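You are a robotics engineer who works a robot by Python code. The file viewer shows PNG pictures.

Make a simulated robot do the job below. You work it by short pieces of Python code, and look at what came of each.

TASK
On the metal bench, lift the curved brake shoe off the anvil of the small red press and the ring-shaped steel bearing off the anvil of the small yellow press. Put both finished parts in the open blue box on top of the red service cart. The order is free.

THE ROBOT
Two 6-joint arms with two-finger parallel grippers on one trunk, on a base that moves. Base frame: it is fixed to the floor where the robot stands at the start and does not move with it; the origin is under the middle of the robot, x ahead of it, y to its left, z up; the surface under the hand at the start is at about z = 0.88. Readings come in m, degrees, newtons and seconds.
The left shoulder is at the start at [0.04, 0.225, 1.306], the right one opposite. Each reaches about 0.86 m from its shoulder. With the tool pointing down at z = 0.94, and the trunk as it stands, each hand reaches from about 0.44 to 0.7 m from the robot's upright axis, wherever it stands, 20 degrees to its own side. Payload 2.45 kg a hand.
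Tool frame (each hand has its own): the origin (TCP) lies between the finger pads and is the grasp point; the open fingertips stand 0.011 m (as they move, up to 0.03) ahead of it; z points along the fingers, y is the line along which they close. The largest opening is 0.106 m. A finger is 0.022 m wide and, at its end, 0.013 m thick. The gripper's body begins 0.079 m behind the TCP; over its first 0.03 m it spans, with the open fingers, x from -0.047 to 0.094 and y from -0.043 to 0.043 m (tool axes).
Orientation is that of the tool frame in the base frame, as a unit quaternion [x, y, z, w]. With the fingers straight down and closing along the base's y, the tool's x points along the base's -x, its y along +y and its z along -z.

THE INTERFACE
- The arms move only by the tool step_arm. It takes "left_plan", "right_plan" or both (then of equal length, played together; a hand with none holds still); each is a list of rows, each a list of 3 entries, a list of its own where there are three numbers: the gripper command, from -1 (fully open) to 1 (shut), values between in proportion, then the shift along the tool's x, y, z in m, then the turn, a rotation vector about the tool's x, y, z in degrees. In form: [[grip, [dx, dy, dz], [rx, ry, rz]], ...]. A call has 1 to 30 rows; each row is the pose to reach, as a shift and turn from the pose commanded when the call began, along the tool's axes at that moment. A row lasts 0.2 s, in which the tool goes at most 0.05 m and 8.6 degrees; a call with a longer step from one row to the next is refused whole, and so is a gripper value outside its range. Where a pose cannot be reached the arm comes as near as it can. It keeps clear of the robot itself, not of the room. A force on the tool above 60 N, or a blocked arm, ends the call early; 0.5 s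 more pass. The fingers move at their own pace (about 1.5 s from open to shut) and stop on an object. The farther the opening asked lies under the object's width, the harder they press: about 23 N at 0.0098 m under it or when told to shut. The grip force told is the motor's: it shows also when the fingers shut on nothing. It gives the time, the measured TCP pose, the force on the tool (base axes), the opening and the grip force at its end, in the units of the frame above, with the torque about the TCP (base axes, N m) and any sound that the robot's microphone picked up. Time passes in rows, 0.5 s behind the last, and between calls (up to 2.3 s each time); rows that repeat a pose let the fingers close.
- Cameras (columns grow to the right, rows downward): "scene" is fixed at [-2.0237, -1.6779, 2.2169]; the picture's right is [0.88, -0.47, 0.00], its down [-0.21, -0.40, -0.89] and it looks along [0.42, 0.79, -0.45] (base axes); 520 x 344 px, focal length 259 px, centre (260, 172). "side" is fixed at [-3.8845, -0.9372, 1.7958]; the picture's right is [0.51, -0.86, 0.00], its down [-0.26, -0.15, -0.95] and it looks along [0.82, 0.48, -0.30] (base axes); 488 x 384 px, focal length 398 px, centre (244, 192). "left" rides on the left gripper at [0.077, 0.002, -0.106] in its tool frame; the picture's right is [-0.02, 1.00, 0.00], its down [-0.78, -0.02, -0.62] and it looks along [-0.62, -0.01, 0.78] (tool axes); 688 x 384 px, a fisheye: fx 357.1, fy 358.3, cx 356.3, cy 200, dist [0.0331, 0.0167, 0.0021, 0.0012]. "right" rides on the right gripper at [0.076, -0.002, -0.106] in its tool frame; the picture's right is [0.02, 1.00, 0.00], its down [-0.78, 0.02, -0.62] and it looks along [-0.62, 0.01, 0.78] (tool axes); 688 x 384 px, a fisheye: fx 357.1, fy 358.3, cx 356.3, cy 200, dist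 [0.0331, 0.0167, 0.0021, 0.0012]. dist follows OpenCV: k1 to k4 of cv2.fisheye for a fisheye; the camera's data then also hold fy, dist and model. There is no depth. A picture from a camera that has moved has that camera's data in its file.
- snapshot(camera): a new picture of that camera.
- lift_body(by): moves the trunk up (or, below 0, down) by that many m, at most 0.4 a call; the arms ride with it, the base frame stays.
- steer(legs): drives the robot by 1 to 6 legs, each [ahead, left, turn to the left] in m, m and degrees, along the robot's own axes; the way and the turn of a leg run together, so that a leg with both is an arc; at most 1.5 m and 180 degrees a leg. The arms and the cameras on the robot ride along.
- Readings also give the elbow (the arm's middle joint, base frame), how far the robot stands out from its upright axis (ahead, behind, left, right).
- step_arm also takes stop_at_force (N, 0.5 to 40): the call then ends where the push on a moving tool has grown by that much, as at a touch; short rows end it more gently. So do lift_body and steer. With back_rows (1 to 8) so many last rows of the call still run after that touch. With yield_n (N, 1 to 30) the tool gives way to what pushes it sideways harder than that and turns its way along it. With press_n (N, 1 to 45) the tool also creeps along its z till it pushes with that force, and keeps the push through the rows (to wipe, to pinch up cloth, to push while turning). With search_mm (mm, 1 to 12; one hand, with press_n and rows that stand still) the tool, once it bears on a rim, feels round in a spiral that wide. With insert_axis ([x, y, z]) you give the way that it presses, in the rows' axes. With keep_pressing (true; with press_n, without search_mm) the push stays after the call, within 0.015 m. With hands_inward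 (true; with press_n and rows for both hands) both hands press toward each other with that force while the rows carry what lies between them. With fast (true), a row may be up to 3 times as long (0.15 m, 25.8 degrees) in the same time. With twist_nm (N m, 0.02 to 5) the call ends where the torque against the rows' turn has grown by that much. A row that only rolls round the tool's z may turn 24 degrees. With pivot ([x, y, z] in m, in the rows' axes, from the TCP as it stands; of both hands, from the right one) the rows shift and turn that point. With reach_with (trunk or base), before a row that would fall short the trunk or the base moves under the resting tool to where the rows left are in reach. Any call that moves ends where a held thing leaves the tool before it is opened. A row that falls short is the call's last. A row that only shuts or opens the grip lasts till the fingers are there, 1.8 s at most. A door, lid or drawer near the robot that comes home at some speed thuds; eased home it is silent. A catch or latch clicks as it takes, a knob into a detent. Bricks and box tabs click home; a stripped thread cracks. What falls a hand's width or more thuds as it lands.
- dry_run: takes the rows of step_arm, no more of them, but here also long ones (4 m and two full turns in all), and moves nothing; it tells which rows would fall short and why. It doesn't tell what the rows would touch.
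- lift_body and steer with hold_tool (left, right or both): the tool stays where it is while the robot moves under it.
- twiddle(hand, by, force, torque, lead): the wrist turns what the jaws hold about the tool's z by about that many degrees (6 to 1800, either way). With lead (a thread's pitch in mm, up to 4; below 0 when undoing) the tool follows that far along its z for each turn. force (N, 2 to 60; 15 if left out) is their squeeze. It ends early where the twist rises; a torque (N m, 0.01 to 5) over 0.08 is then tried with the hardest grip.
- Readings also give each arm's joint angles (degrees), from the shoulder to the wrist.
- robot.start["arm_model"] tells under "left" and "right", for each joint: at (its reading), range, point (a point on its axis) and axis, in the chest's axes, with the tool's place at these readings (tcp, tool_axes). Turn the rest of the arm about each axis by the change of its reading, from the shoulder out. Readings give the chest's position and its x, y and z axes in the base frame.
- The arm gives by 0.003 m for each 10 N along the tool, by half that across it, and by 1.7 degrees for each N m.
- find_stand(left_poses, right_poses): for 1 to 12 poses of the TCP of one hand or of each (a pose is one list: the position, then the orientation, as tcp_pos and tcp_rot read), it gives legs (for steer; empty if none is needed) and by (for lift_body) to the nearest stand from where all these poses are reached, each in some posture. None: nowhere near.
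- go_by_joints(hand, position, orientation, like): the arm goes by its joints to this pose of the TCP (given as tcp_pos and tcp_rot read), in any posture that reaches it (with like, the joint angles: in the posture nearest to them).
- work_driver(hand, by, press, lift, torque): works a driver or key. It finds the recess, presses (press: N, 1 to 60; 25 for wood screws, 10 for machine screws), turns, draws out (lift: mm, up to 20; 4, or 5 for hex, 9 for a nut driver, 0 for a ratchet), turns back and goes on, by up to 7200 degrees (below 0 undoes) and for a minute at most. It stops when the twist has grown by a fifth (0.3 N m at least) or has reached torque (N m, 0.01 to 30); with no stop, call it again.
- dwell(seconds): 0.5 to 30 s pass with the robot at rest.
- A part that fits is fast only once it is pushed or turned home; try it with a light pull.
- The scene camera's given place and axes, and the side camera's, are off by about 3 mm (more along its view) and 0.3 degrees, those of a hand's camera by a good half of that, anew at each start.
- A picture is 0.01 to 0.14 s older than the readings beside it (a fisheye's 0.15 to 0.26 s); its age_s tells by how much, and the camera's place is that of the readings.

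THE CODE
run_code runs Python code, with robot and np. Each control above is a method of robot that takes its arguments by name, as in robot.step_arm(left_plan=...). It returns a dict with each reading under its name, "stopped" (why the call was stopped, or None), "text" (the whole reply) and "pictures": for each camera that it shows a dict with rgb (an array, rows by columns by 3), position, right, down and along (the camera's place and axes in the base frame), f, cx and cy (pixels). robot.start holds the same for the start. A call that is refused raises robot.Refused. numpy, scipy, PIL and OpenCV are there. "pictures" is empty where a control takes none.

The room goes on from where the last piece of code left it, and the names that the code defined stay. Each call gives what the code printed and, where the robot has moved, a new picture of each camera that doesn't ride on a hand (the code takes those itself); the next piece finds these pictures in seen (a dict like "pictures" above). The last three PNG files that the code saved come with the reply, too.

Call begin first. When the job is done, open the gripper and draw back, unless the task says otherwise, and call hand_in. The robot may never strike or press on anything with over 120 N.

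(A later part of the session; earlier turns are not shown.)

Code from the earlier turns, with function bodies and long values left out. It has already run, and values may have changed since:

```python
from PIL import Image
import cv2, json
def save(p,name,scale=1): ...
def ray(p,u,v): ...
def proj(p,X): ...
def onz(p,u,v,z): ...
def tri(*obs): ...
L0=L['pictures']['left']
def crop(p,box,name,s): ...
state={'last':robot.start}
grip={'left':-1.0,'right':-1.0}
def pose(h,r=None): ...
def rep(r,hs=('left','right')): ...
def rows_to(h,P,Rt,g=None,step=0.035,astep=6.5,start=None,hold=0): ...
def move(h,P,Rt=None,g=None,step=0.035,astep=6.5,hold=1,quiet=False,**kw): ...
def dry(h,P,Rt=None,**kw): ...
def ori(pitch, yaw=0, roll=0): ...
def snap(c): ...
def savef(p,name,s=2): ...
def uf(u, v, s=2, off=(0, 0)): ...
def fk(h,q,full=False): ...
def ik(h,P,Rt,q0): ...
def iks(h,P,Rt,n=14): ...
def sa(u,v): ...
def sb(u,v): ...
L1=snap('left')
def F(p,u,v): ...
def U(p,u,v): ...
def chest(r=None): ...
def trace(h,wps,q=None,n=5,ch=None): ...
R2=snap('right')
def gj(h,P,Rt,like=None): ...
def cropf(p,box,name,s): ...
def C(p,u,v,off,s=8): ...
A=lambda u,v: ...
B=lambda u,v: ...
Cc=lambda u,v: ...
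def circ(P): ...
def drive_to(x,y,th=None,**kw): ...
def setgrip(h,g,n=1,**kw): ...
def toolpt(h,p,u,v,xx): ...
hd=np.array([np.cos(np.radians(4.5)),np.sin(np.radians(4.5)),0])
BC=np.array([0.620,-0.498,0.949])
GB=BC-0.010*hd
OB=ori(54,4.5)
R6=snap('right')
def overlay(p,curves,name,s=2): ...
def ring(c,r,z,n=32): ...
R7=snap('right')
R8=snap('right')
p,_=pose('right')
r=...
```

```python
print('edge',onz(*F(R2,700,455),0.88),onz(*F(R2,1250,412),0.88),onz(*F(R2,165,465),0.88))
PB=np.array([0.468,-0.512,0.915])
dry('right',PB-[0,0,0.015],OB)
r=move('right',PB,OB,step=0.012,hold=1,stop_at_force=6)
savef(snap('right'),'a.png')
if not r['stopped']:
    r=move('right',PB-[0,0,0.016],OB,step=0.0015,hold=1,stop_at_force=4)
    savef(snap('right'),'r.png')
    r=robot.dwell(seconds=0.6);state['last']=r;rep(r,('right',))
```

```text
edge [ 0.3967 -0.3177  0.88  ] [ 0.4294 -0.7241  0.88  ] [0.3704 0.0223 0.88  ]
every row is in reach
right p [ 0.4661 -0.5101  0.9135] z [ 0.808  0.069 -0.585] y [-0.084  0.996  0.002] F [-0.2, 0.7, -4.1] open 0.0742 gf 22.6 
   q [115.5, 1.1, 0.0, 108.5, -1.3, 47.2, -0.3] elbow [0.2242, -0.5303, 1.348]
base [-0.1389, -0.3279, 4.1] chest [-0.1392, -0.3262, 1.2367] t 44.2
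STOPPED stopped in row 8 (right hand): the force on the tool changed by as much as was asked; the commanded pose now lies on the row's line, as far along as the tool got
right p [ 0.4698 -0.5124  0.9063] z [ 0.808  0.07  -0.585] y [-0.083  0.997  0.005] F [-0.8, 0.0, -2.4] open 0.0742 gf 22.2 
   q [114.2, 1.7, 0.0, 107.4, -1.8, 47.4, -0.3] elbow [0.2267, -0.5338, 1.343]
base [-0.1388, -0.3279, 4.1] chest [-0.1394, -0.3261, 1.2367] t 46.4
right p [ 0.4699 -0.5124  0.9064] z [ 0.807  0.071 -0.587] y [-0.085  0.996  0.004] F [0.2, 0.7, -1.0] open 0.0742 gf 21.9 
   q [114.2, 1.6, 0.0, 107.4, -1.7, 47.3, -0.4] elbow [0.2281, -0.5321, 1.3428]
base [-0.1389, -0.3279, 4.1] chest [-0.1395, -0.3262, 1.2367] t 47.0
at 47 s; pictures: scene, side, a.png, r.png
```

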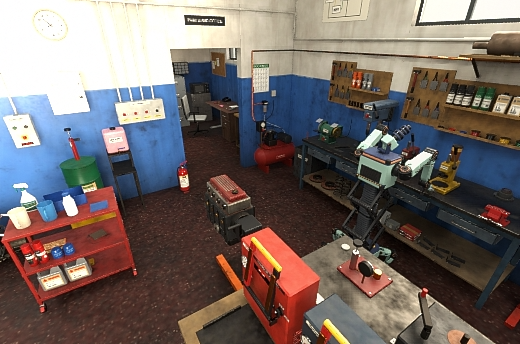

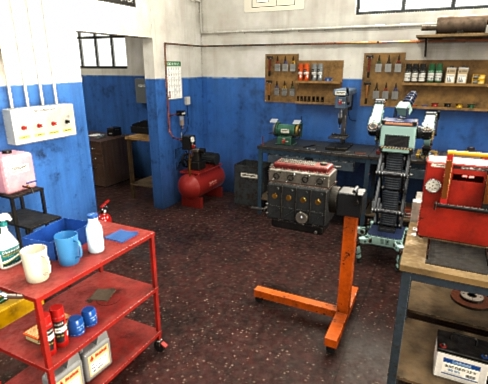

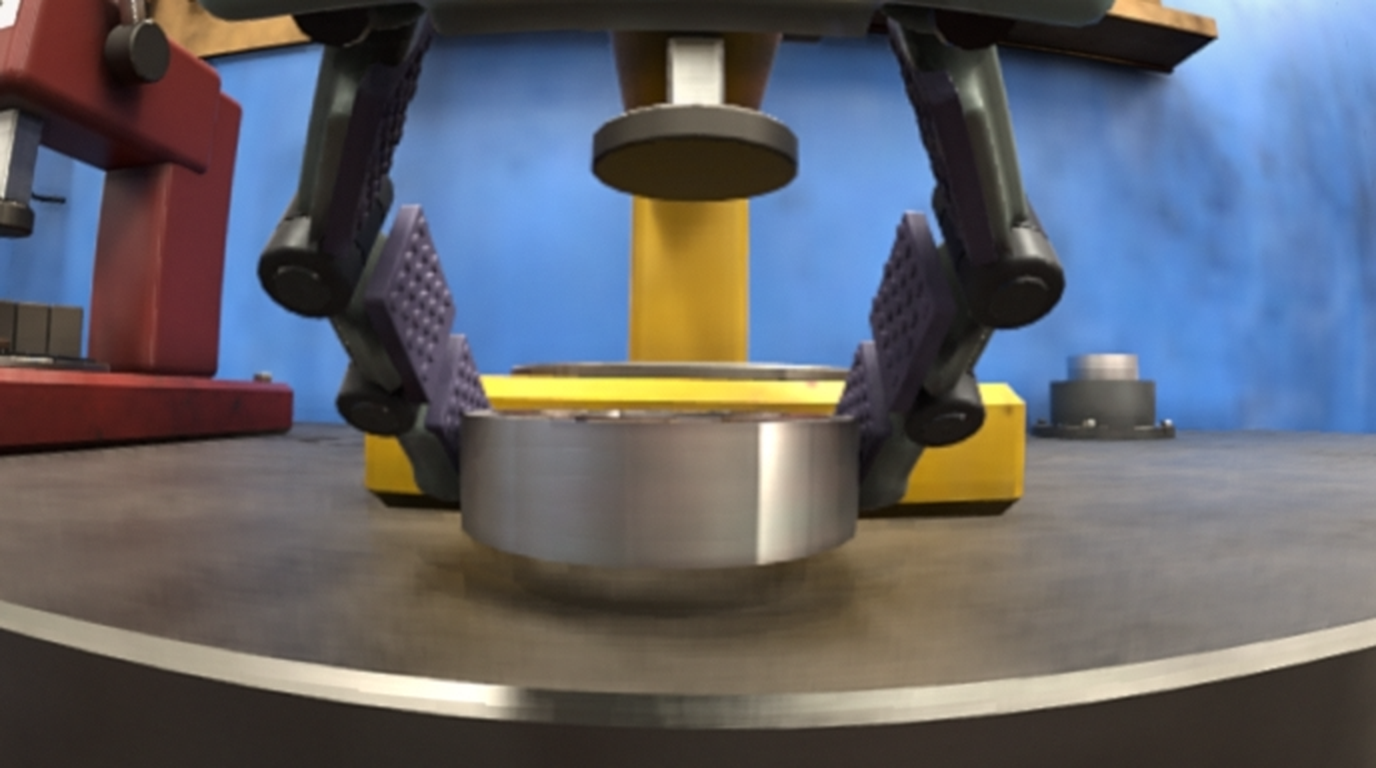

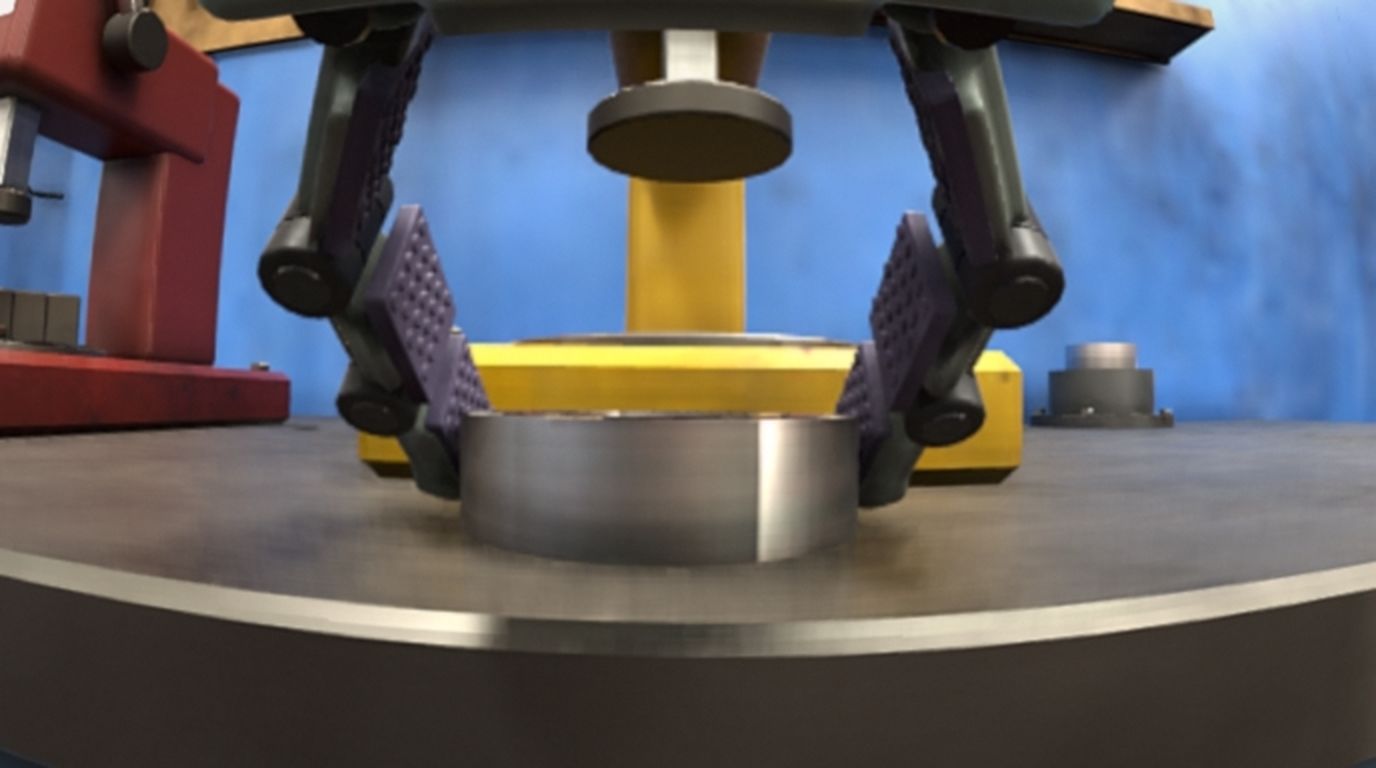

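```python
p,_=pose('right');BC2=p+0.010*hd
setgrip('right',-1,2)
move('right',p+[0,0,0.11]-0.02*hd,OB,step=0.02)
OT=ori(0,4.5)
c,Rc=chest()
q,e=ik('right',Rc.T@(np.array([BC2[0]-0.02,BC2[1],1.0])-c),Rc.T@OT.as_matrix(),[125,0,0,70,0,-50,0]);print(q,e)
q2,e=ik('right',Rc.T@(np.array([BC2[0],BC2[1],0.90])-c),Rc.T@OT.as_matrix(),[125,0,0,70,0,-50,0]);print(q2,e)
gj('right',[BC2[0]-0.02,BC2[1],1.0],OT,like=q)
R11=snap('right');overlay(R11,[ring(BC2,0.039,0.903)],'r.png')
```

```text
right p [ 0.47   -0.5124  0.9065] z [ 0.807  0.068 -0.587] y [-0.082  0.997  0.003] F [0.1, 0.1, 0.3] open 0.1055 gf 0.2 
   q [114.2, 1.6, 0.0, 107.3, -1.6, 47.2, -0.4] elbow [0.2267, -0.5346, 1.3406]
base [-0.1389, -0.3279, 4.1] chest [-0.1391, -0.3259, 1.2365] t 48.0
right p [ 0.4486 -0.5144  1.014 ] z [ 0.806  0.055 -0.589] y [-0.071  0.997 -0.005] F [0.2, 0.7, 0.4] open 0.1055 gf 0.1 
   q [134.2, 1.5, 0.0, 120.7, 0.0, 40.3, -1.6] elbow [0.1725, -0.535, 1.4455]
base [-0.1388, -0.3279, 4.1] chest [-0.1389, -0.3259, 1.2365] t 49.7
[124.9747   0.6453   0.      75.33    -0.474  -49.6132  -0.4441] 7.013036996102385e-12
[109.3248   0.7425   0.      63.6423  -0.3329 -45.6507  -0.6902] 5.486633211366225e-10
right p [ 0.4604 -0.5127  1.0006] z [ 0.004 -0.002 -1.   ] y [-0.082  0.997 -0.002] F [0.4, -0.4, 0.1] open 0.1055 gf 0.0 
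   q [125.0, 0.6, 0.0, 75.5, -0.5, -49.4, -0.4] elbow [0.2039, -0.531, 1.3994]
base [-0.1388, -0.3279, 4.1] chest [-0.1392, -0.326, 1.2365] t 52.7
at 53 s; pictures: scene, side, r.png
```

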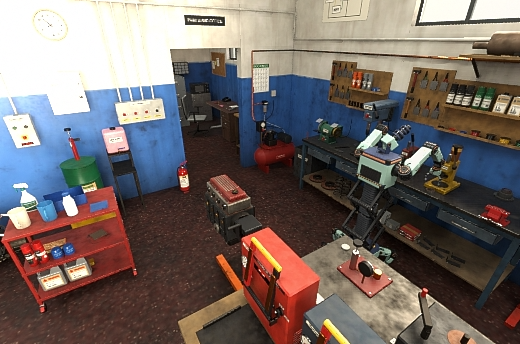

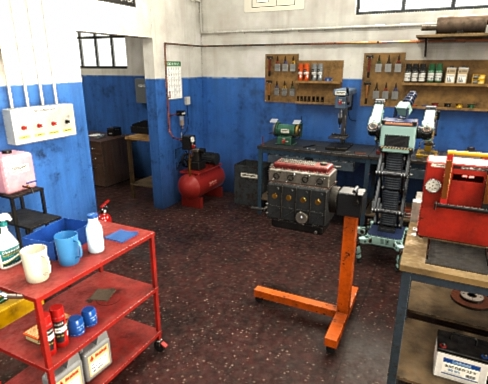

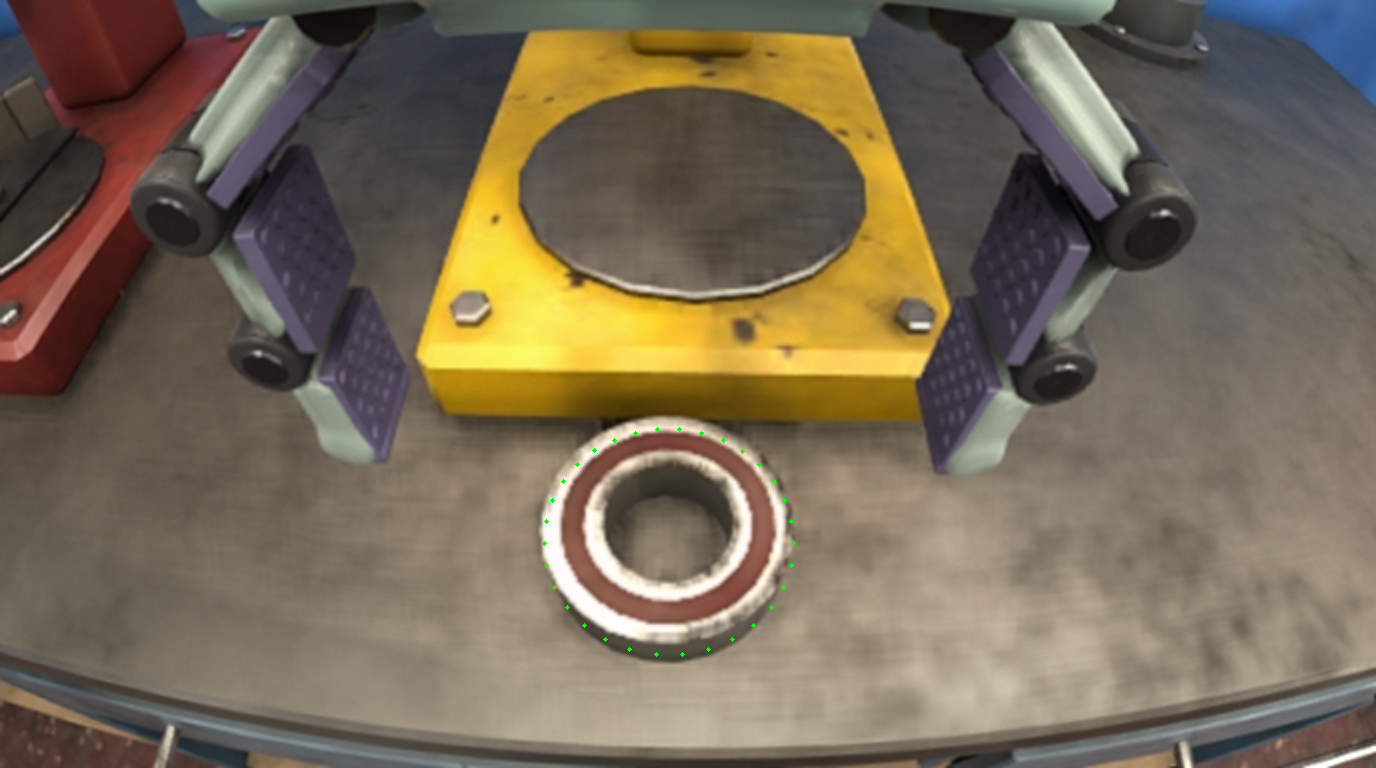

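```python
pts=[(541,530),(575,455),(665,417),(755,460),(790,530),(750,612),(665,642),(580,610)]
for z in (0.902,0.905): print(circ([onz(*F(R11,*a),z) for a in pts]))
cc,_=circ([onz(*F(R11,*a),0.904) for a in pts])
move('right',[cc[0],cc[1],0.94],OT,step=0.015)
r=move('right',[cc[0],cc[1],0.9065],OT,step=0.006,stop_at_force=6)
savef(snap('right'),'a.png')
if not r['stopped']:
    setgrip('right',1,3)
    savef(snap('right'),'r.png')
```

```text
(array([ 0.4841, -0.51  ]), np.float64(0.03911472475501192))
(array([ 0.4826, -0.5102]), np.float64(0.03853894372328791))
right p [ 0.4846 -0.509   0.9401] z [-0.002 -0.002 -1.   ] y [-0.078  0.997 -0.002] F [-0.1, 0.3, -0.3] open 0.1055 gf 0.0 
   q [113.8, 0.4, 0.0, 64.7, -0.2, -49.2, -0.4] elbow [0.2254, -0.5282, 1.3382]
base [-0.1389, -0.3279, 4.1] chest [-0.1387, -0.327, 1.2363] t 54.2
right p [ 0.4812 -0.5093  0.907 ] z [ 0.  0. -1.] y [-0.078  0.997  0.   ] F [0.7, -0.2, 0.0] open 0.1055 gf 0.1 
   q [110.0, 0.4, 0.0, 63.7, -0.3, -46.3, -0.5] elbow [0.2342, -0.5301, 1.3193]
base [-0.1388, -0.3279, 4.1] chest [-0.139, -0.3269, 1.2363] t 56.0
right p [ 0.4809 -0.5096  0.9074] z [ 0.  0. -1.] y [-0.078  0.997  0.   ] F [0.3, 0.1, -0.9] open 0.0739 gf 22.6 
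   q [110.0, 0.5, 0.0, 63.7, -0.1, -46.4, -0.6] elbow [0.2313, -0.5267, 1.319]
base [-0.1389, -0.3279, 4.1] chest [-0.1391, -0.3278, 1.2377] t 57.4
at 57 s; pictures: scene, side, a.png, r.png
```

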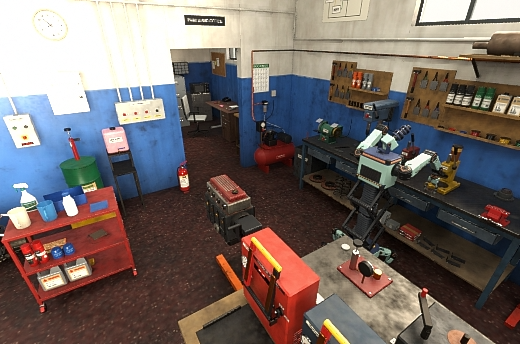

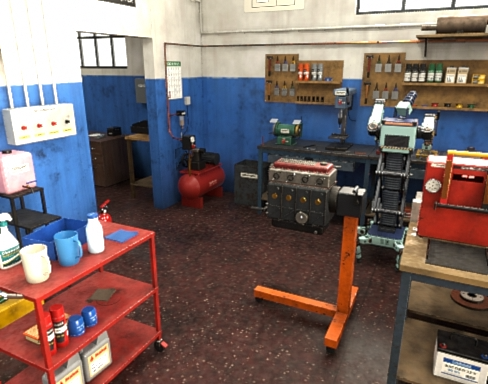

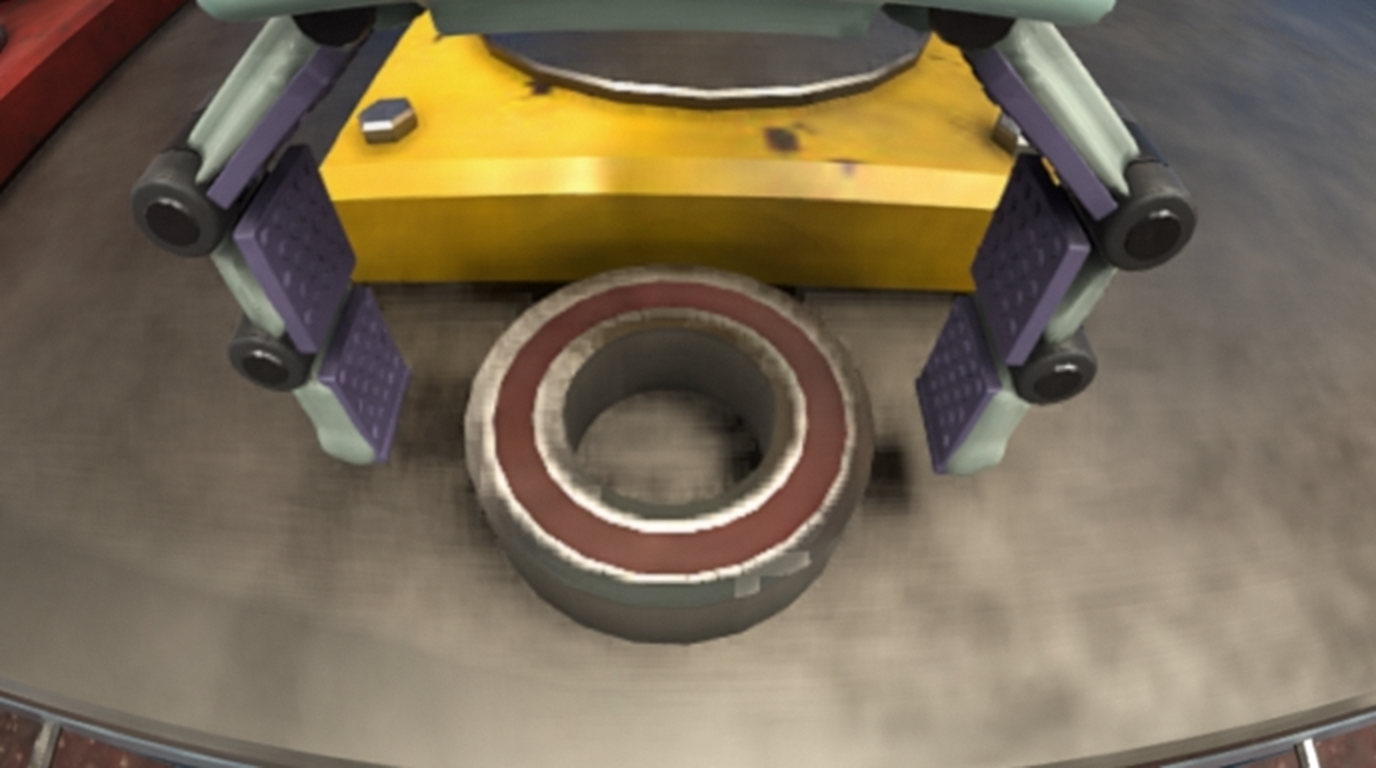

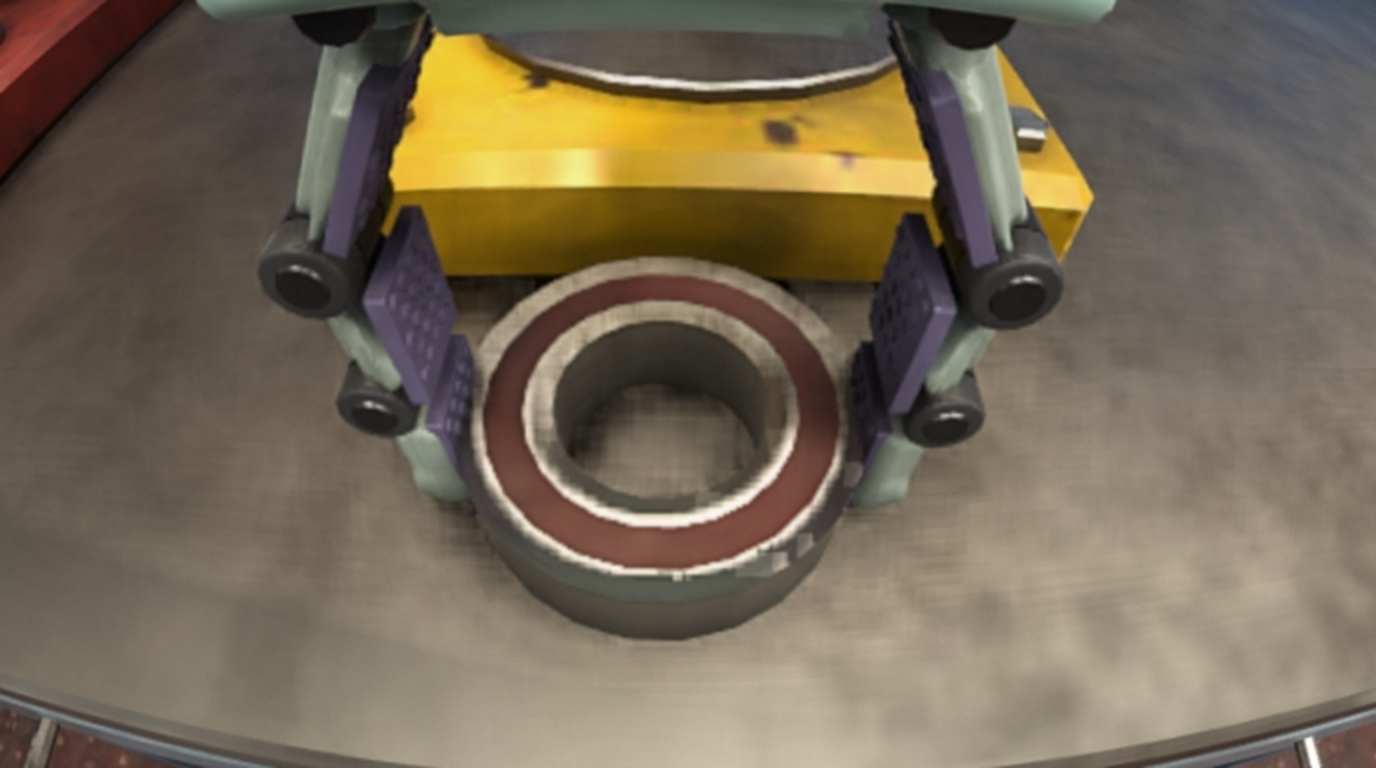

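```python
p,_=pose('right')
move('right',p+[0,0,0.03],OT,step=0.008,quiet=True)
move('right',p+[-0.02,-0.03,0.09],OT,step=0.015,hold=3)
savef(snap('right'),'r.png')
zt=0.9662
Po=[onz(*B(*uv),zt) for uv in [(920,545),(765,538),(605,512),(462,480),(340,445),(255,408),(201,350)]]
Pi=[onz(*A(*uv),zt) for uv in [(455,660),(385,605),(335,530),(360,470),(430,405),(500,365),(605,330),(715,312)]]
Po2=[onz(*A(*uv),zt) for uv in [(398,675),(330,635),(275,560),(272,500),(310,435),(385,385)]]
print(np.array(Po),circ(Po));print(np.array(Pi),circ(Pi));print(np.array(Po2))
co,ro=circ(Po+Po2+[np.array([0.684,-0.090,zt])]);print(co,ro)
def arc(c,r,z,a0,a1,n=20):
    a=np.radians(np.linspace(a0,a1,n));return np.c_[c[0]+r*np.cos(a),c[1]+r*np.sin(a),np.full(n,z)]
overlay(L1,[arc(co,ro,zt,45,142),arc(co,ro-0.008,zt,45,142)],'a.png')
overlay(L0,[arc(co,ro,zt,45,142),arc(co,ro-0.008,zt,45,142)],'b.png')
```

```text
STOPPED stopped in row 2 (right hand): the held thing left the tool; the commanded pose is now the measured one
right p [ 0.4816 -0.5102  0.9373] z [ 0.004  0.004 -1.   ] y [-0.078  0.997  0.004] F [0.2, 0.0, 0.2] open 0.0 gf 19.1 
   q [113.7, 0.6, 0.0, 65.5, 0.1, -48.0, -0.8] elbow [0.2273, -0.5296, 1.3407]
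base [-0.1389, -0.3279, 4.1] chest [-0.1392, -0.3278, 1.2377] t 60.3
[[ 0.513  -0.1047  0.9662]
 [ 0.526  -0.0862  0.9662]
 [ 0.5464 -0.0732  0.9662]
 [ 0.569  -0.0639  0.9662]
 [ 0.5931 -0.0581  0.9662]
 [ 0.6176 -0.0584  0.9662]
 [ 0.6556 -0.0726  0.9662]] (array([ 0.6013, -0.1658]), np.float64(0.10804717652403101))
[[ 0.5169 -0.1105  0.9662]
 [ 0.5321 -0.0958  0.9662]
 [ 0.5569 -0.079   0.9662]
 [ 0.5821 -0.0723  0.9662]
 [ 0.6151 -0.0703  0.9662]
 [ 0.6391 -0.073   0.9662]
 [ 0.6639 -0.0827  0.9662]
 [ 0.6796 -0.0973  0.9662]] (array([ 0.6058, -0.1837]), np.float64(0.11489444128428986))
[[ 0.5108 -0.1058  0.9662]
 [ 0.5207 -0.0933  0.9662]
 [ 0.5437 -0.0762  0.9662]
 [ 0.5662 -0.0658  0.9662]
 [ 0.5957 -0.0589  0.9662]
 [ 0.6235 -0.0596  0.9662]]
[ 0.6037 -0.1727] 0.11446283344854896
at 60 s; pictures: scene, side, r.png, a.png, b.png
```

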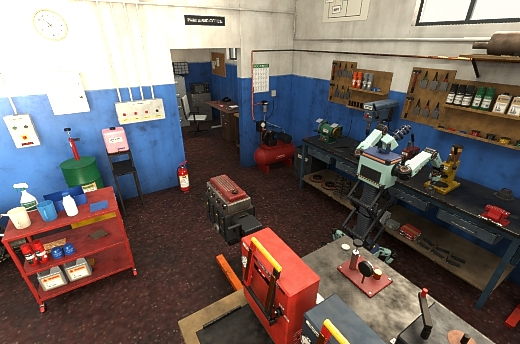

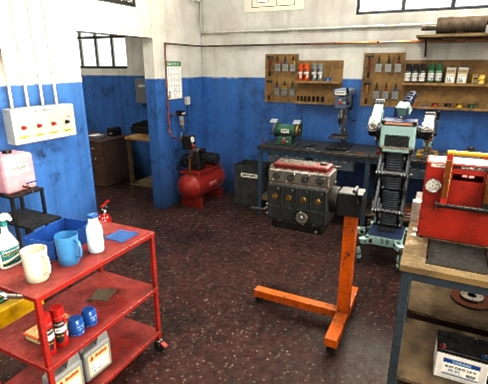

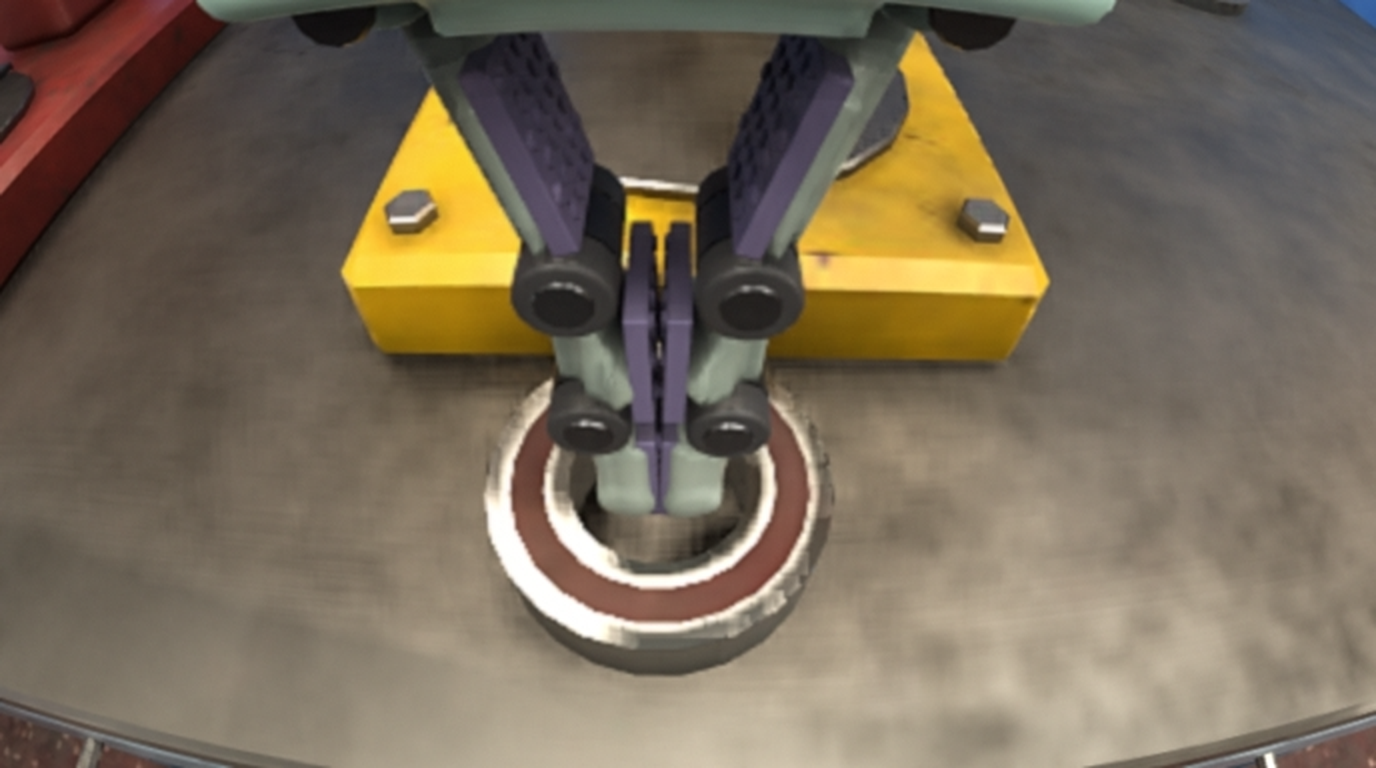

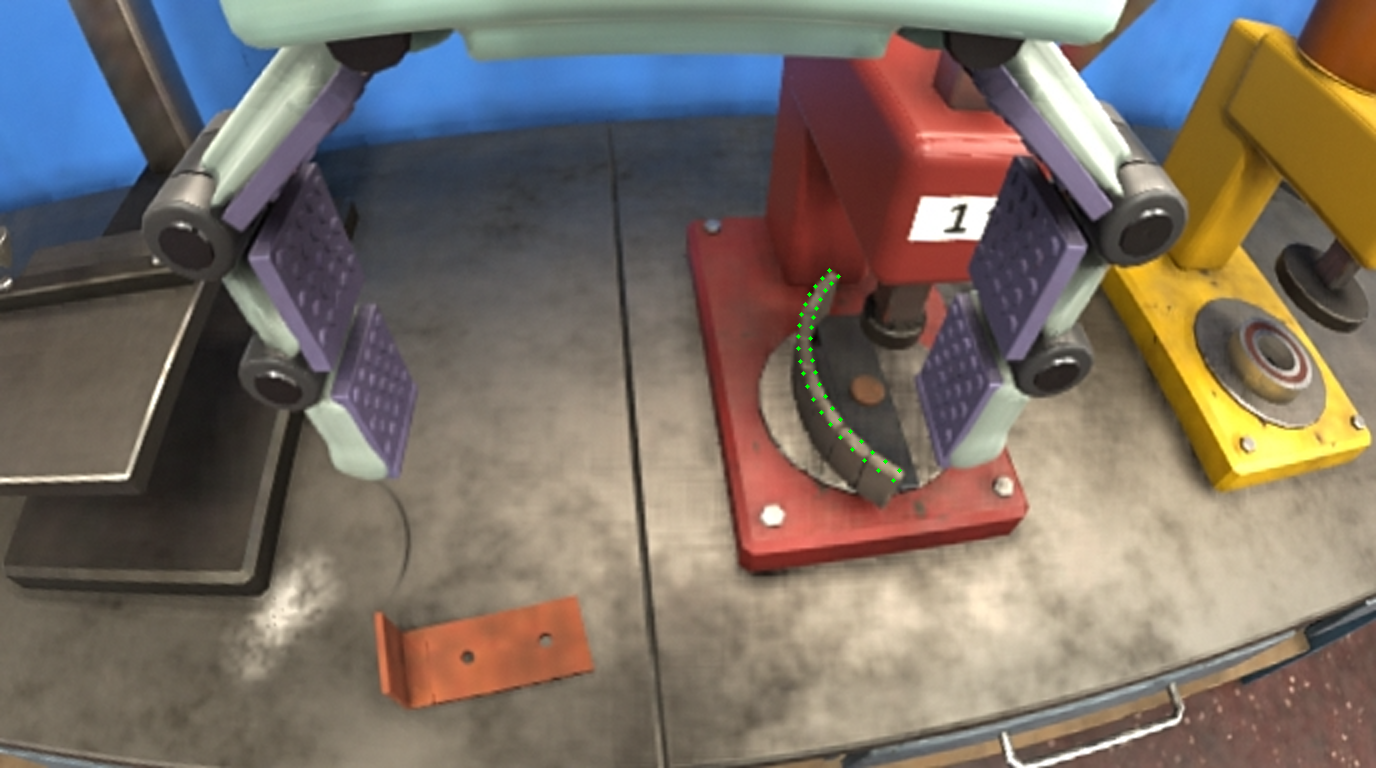

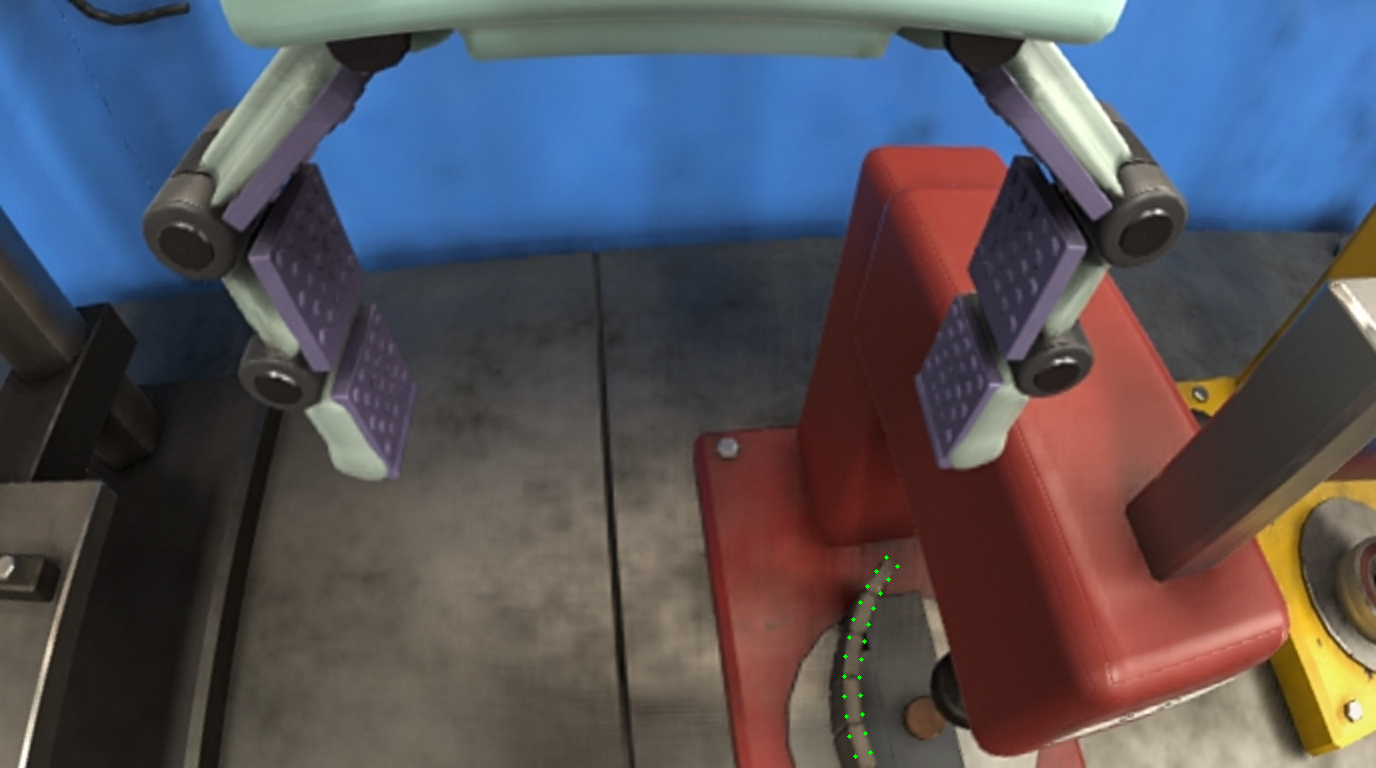

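```python
print(state['last']['text'])
setgrip('right',-1,2)
R12=snap('right');savef(R12,'r.png')
overlay(R12,[ring(cc,0.0387,0.904),ring(cc,0.0387,0.882)],'a.png')
```

```text
time_s: 60.3
left_tcp_pos: [0.4143, -0.0614, 1.0094]
left_tcp_rot: [-0.031, 0.906, 0.014, 0.422]
left_contact_force: [0.3, 0.0, 0.0]
left_moment: [-0.01, -0.01, 0.01]
left_opening: 0.036
left_grip_force: 0.1
left_joint angles: [134.8, -0.3, 0.0, 119.2, -0.2, 34.3, 0.4]
left_elbow: [0.1361, -0.0835, 1.4436]
right_tcp_pos: [0.4816, -0.5102, 0.9373]
right_tcp_rot: [-0.039, 0.999, 0.002, 0.002]
right_contact_force: [0.2, 0.0, 0.2]
right_moment: [-0.03, 0.02, -0.02]
right_opening: 0.0
right_grip_force: 19.1
right_joint angles: [113.7, 0.6, 0.0, 65.5, 0.1, -48.0, -0.8]
right_elbow: [0.2273, -0.5296, 1.3407]
right joints allow a turn about the tool's z of: [170.0, -170.0]
trunk travel left (down, up): [-0.349, 0.156]
robot x, y, heading: [-0.1389, -0.3279, 4.1]
stands out: [0.652, 0.346, 0.389, 0.39]
chest position: [-0.1392, -0.3278, 1.2377]
chest axes: [[0.9972, 0.0745, 0.0002], [-0.0745, 0.9972, 0.0], [-0.0002, 0.0, 1.0]]
stopped in row 2 (right hand): the held thing left the tool; the commanded pose is now the measured one
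right p [ 0.4817 -0.5099  0.9371] z [ 0.004  0.004 -1.   ] y [-0.078  0.997  0.004] F [0.3, 0.3, -0.8] open 0.106 gf 0.0 
   q [113.8, 0.6, 0.0, 65.6, 0.1, -48.0, -0.8] elbow [0.2257, -0.5269, 1.3411]
base [-0.1388, -0.3279, 4.1] chest [-0.1389, -0.3278, 1.2377] t 62.2
at 62 s; pictures: scene, side, r.png, a.png
```

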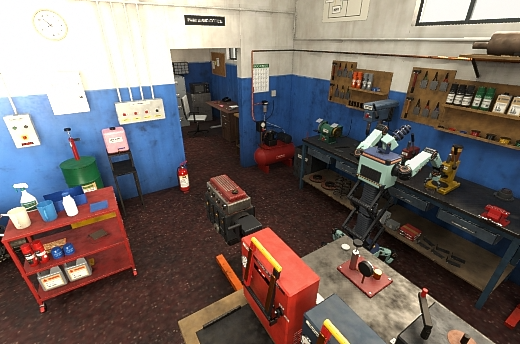

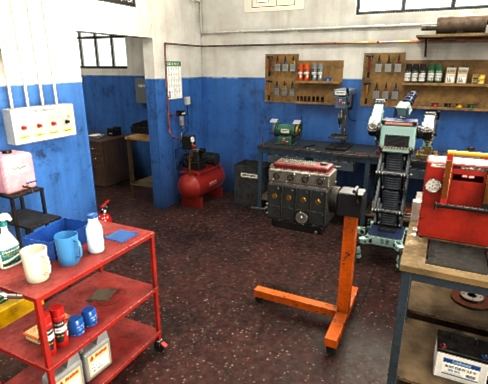

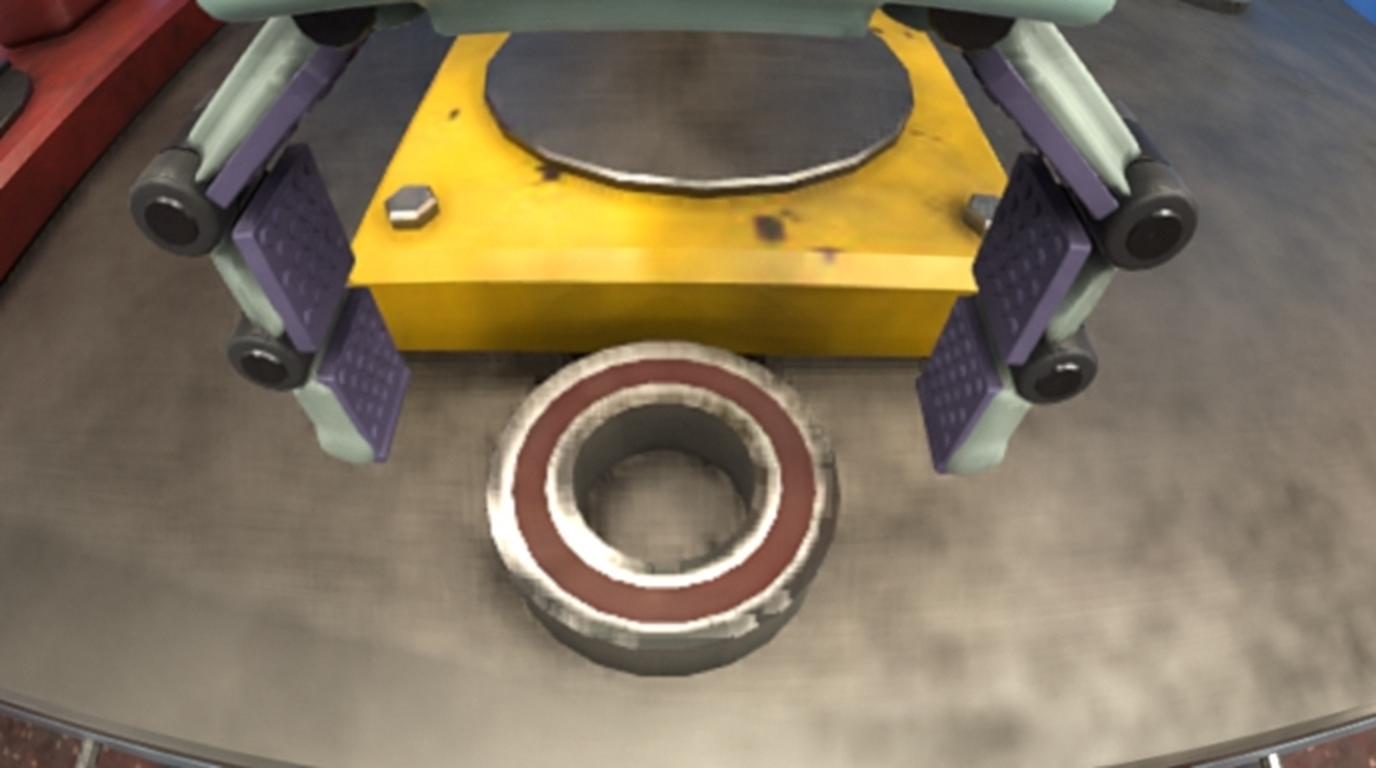

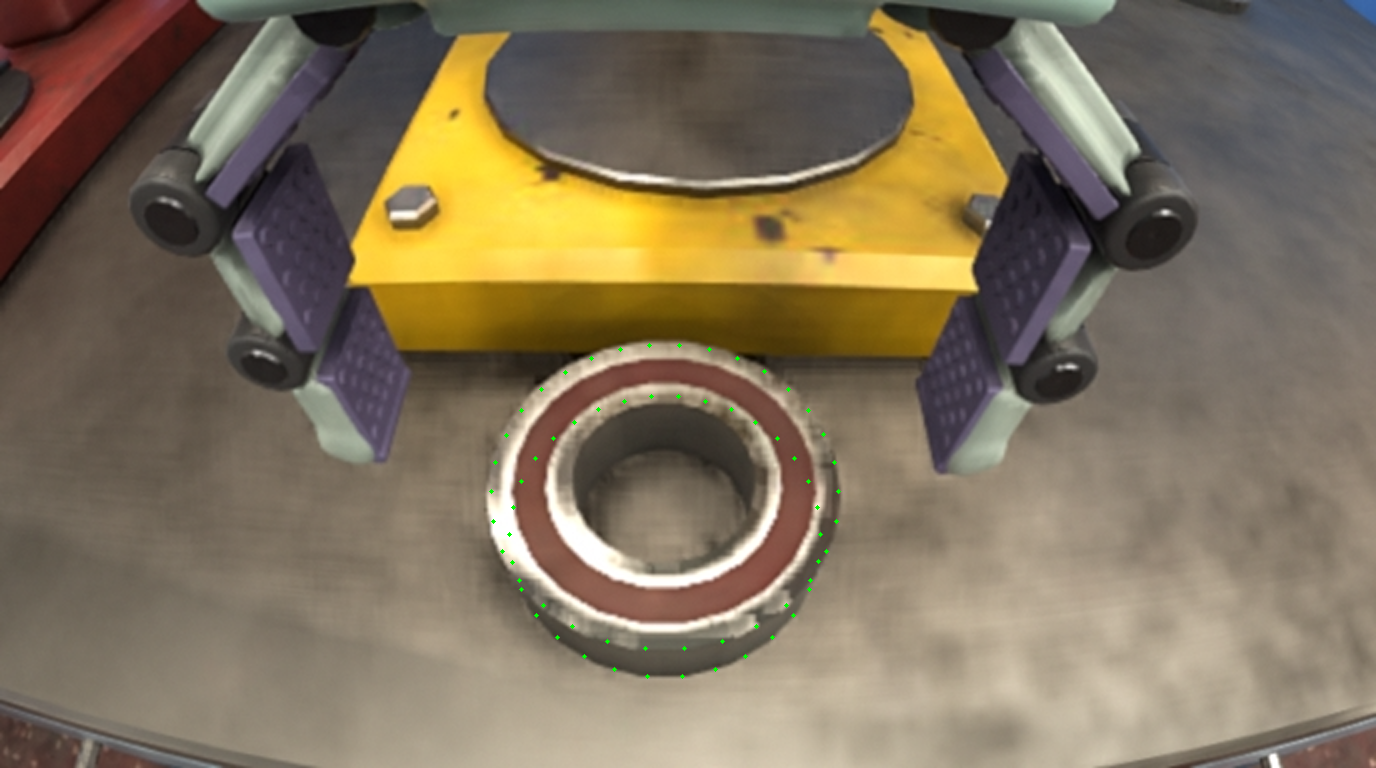

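```python
cc=np.array([0.4838,-0.5100])
setgrip('right',-0.66,2)
move('right',[cc[0],cc[1],0.912],OT,step=0.008,stop_at_force=6)
r=move('right',[cc[0],cc[1],0.895],OT,step=0.0012,stop_at_force=4)
savef(snap('right'),'a.png')
```

```text
right p [ 0.4817 -0.5099  0.9371] z [ 0.004  0.004 -1.   ] y [-0.078  0.997  0.004] F [-0.7, 0.1, 0.4] open 0.0879 gf 0.0 
   q [113.7, 0.6, 0.0, 65.5, 0.1, -48.0, -0.8] elbow [0.2257, -0.5269, 1.3411]
base [-0.1389, -0.3279, 4.1] chest [-0.1392, -0.3278, 1.2377] t 63.2
right p [ 0.4847 -0.5105  0.911 ] z [ 0.004  0.004 -1.   ] y [-0.078  0.997  0.004] F [-0.1, -0.6, 0.5] open 0.0879 gf 0.1 
   q [110.0, 0.7, 0.0, 62.7, 0.1, -47.0, -0.9] elbow [0.2342, -0.5277, 1.3186]
base [-0.1389, -0.3279, 4.1] chest [-0.1388, -0.3279, 1.2377] t 64.7
STOPPED stopped in row 13 (right hand): the force on the tool changed by as much as was asked; the commanded pose now lies on the row's line, as far along as the tool got
right p [ 0.4833 -0.5096  0.899 ] z [-0.002 -0.    -1.   ] y [-0.078  0.997  0.   ] F [0.1, -0.5, 1.2] open 0.0879 gf 0.1 
   q [108.4, 0.5, 0.0, 61.8, -0.2, -46.7, -0.5] elbow [0.2331, -0.5263, 1.3112]
base [-0.1389, -0.3279, 4.1] chest [-0.1391, -0.3278, 1.2377] t 67.9
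at 68 s; pictures: scene, side, a.png
```

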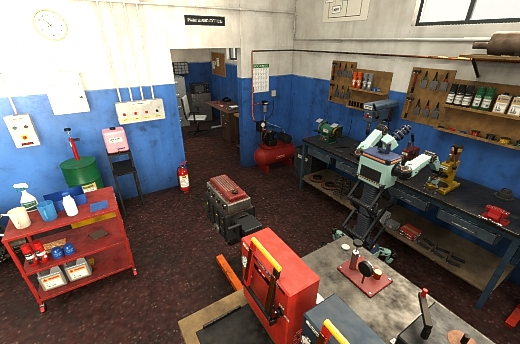

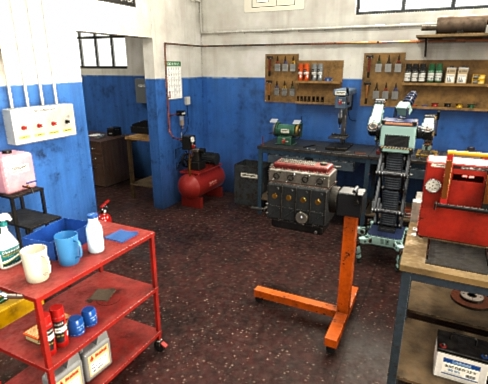

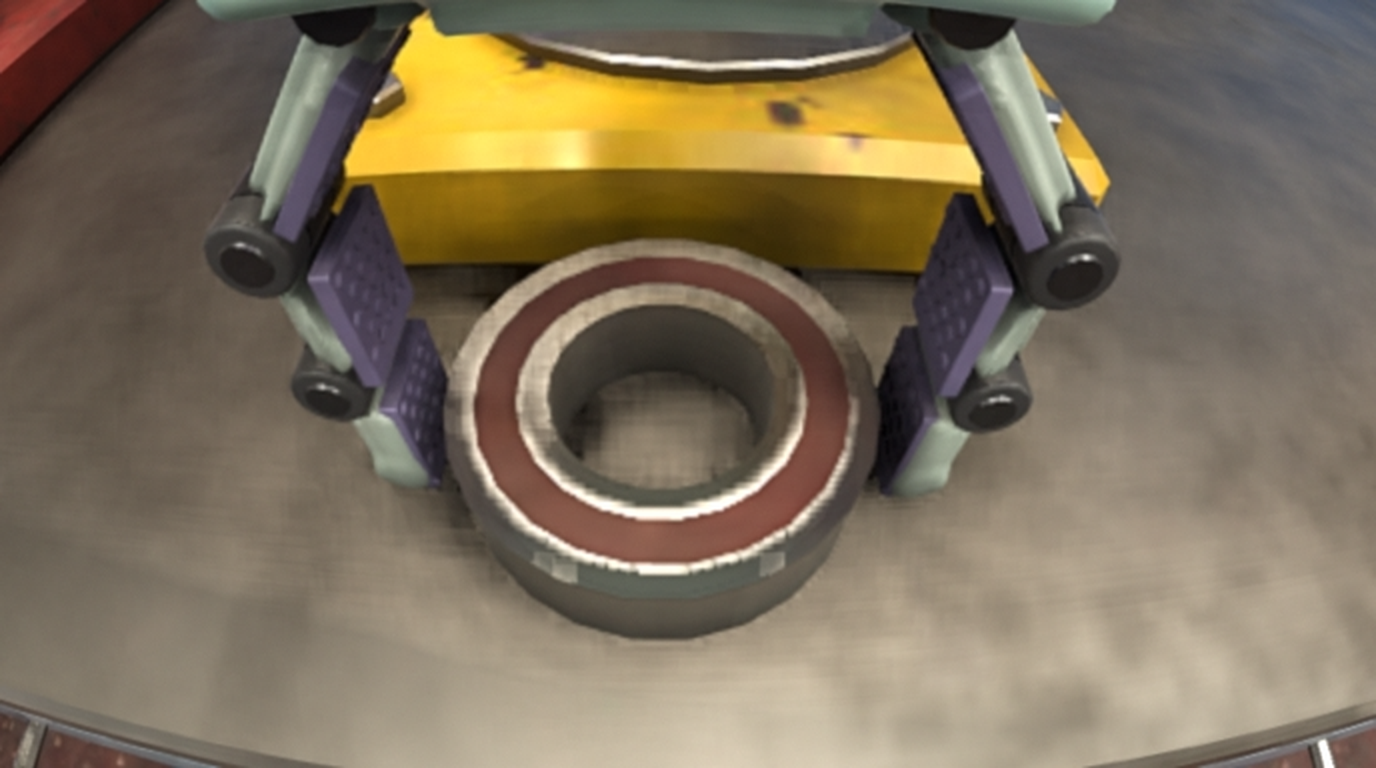

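```python
def nudge(h,d,n=2,hold=3,**kw):
    _,Rt=pose(h);dl=Rt.inv().apply(d)
    rows=[[float(grip[h]),(dl*i/n).tolist(),[0,0,0]] for i in range(1,n+1)];rows+= [rows[-1]]*hold
    r=robot.step_arm(**{h+'_plan':rows},**kw);state['last']=r
    print(r['stopped'],r[h+'_tcp_pos'],'F',r[h+'_contact_force'],'M',r[h+'_moment'],'open',r[h+'_opening'],'gf',r[h+'_grip_force'],'t',r['time_s'])
    return r
nudge('right',[0,0,0.0033],hold=1)
setgrip('right',1,4)
P_a=snap('right')
nudge('right',[0,0,0.003])
P_b=snap('right')
nudge('right',[0,0,0.003])
P_c=snap('right')
r=robot.dwell(seconds=2);state['last']=r;rep(r,('right',))
P_d=snap('right')
def strip(ps,box,name,s=3):
    ims=[np.asarray(p['rgb'])[::-1,::-1][box[1]:box[3],box[0]:box[2]] for p in ps]
    if len(ims)==4: im=np.vstack([np.hstack(ims[:2]),np.hstack(ims[2:])])
    else: im=np.hstack(ims)
    save(im,name,s)
strip([P_a,P_b,P_c,P_d],(150,90,510,340),'a.png',2)
```

```text
None [0.4839, -0.5103, 0.901] F [0.8, -0.1, -0.1] M [-0.02, -0.02, -0.04] open 0.0879 gf 0.0 t 68.8
right p [ 0.4833 -0.5103  0.9044] z [ 0.  0. -1.] y [-0.08   0.997  0.   ] F [0.4, -0.3, 2.4] open 0.074 gf 22.7 
   q [109.2, 0.5, 0.0, 62.5, -0.2, -46.7, -0.6] elbow [0.2313, -0.5243, 1.3181]
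base [-0.1389, -0.3279, 4.1] chest [-0.1395, -0.3277, 1.2377] t 70.1
None [0.4834, -0.5103, 0.9044] F [-0.9, 0.1, -2.0] M [-0.02, -0.04, 0.0] open 0.074 gf 22.8 t 71.2
None [0.4834, -0.5096, 0.9078] F [0.0, -0.2, -3.8] M [0.01, 0.02, -0.02] open 0.074 gf 22.6 t 72.3
right p [ 0.4834 -0.5096  0.9076] z [ 0.  0. -1.] y [-0.08   0.997  0.   ] F [-0.3, 0.2, -3.7] open 0.074 gf 22.7 
   q [109.7, 0.5, 0.0, 62.9, -0.2, -46.8, -0.6] elbow [0.2338, -0.5246, 1.3193]
base [-0.1389, -0.3279, 4.1] chest [-0.1386, -0.328, 1.2377] t 74.3
at 74 s; pictures: scene, side, a.png
```

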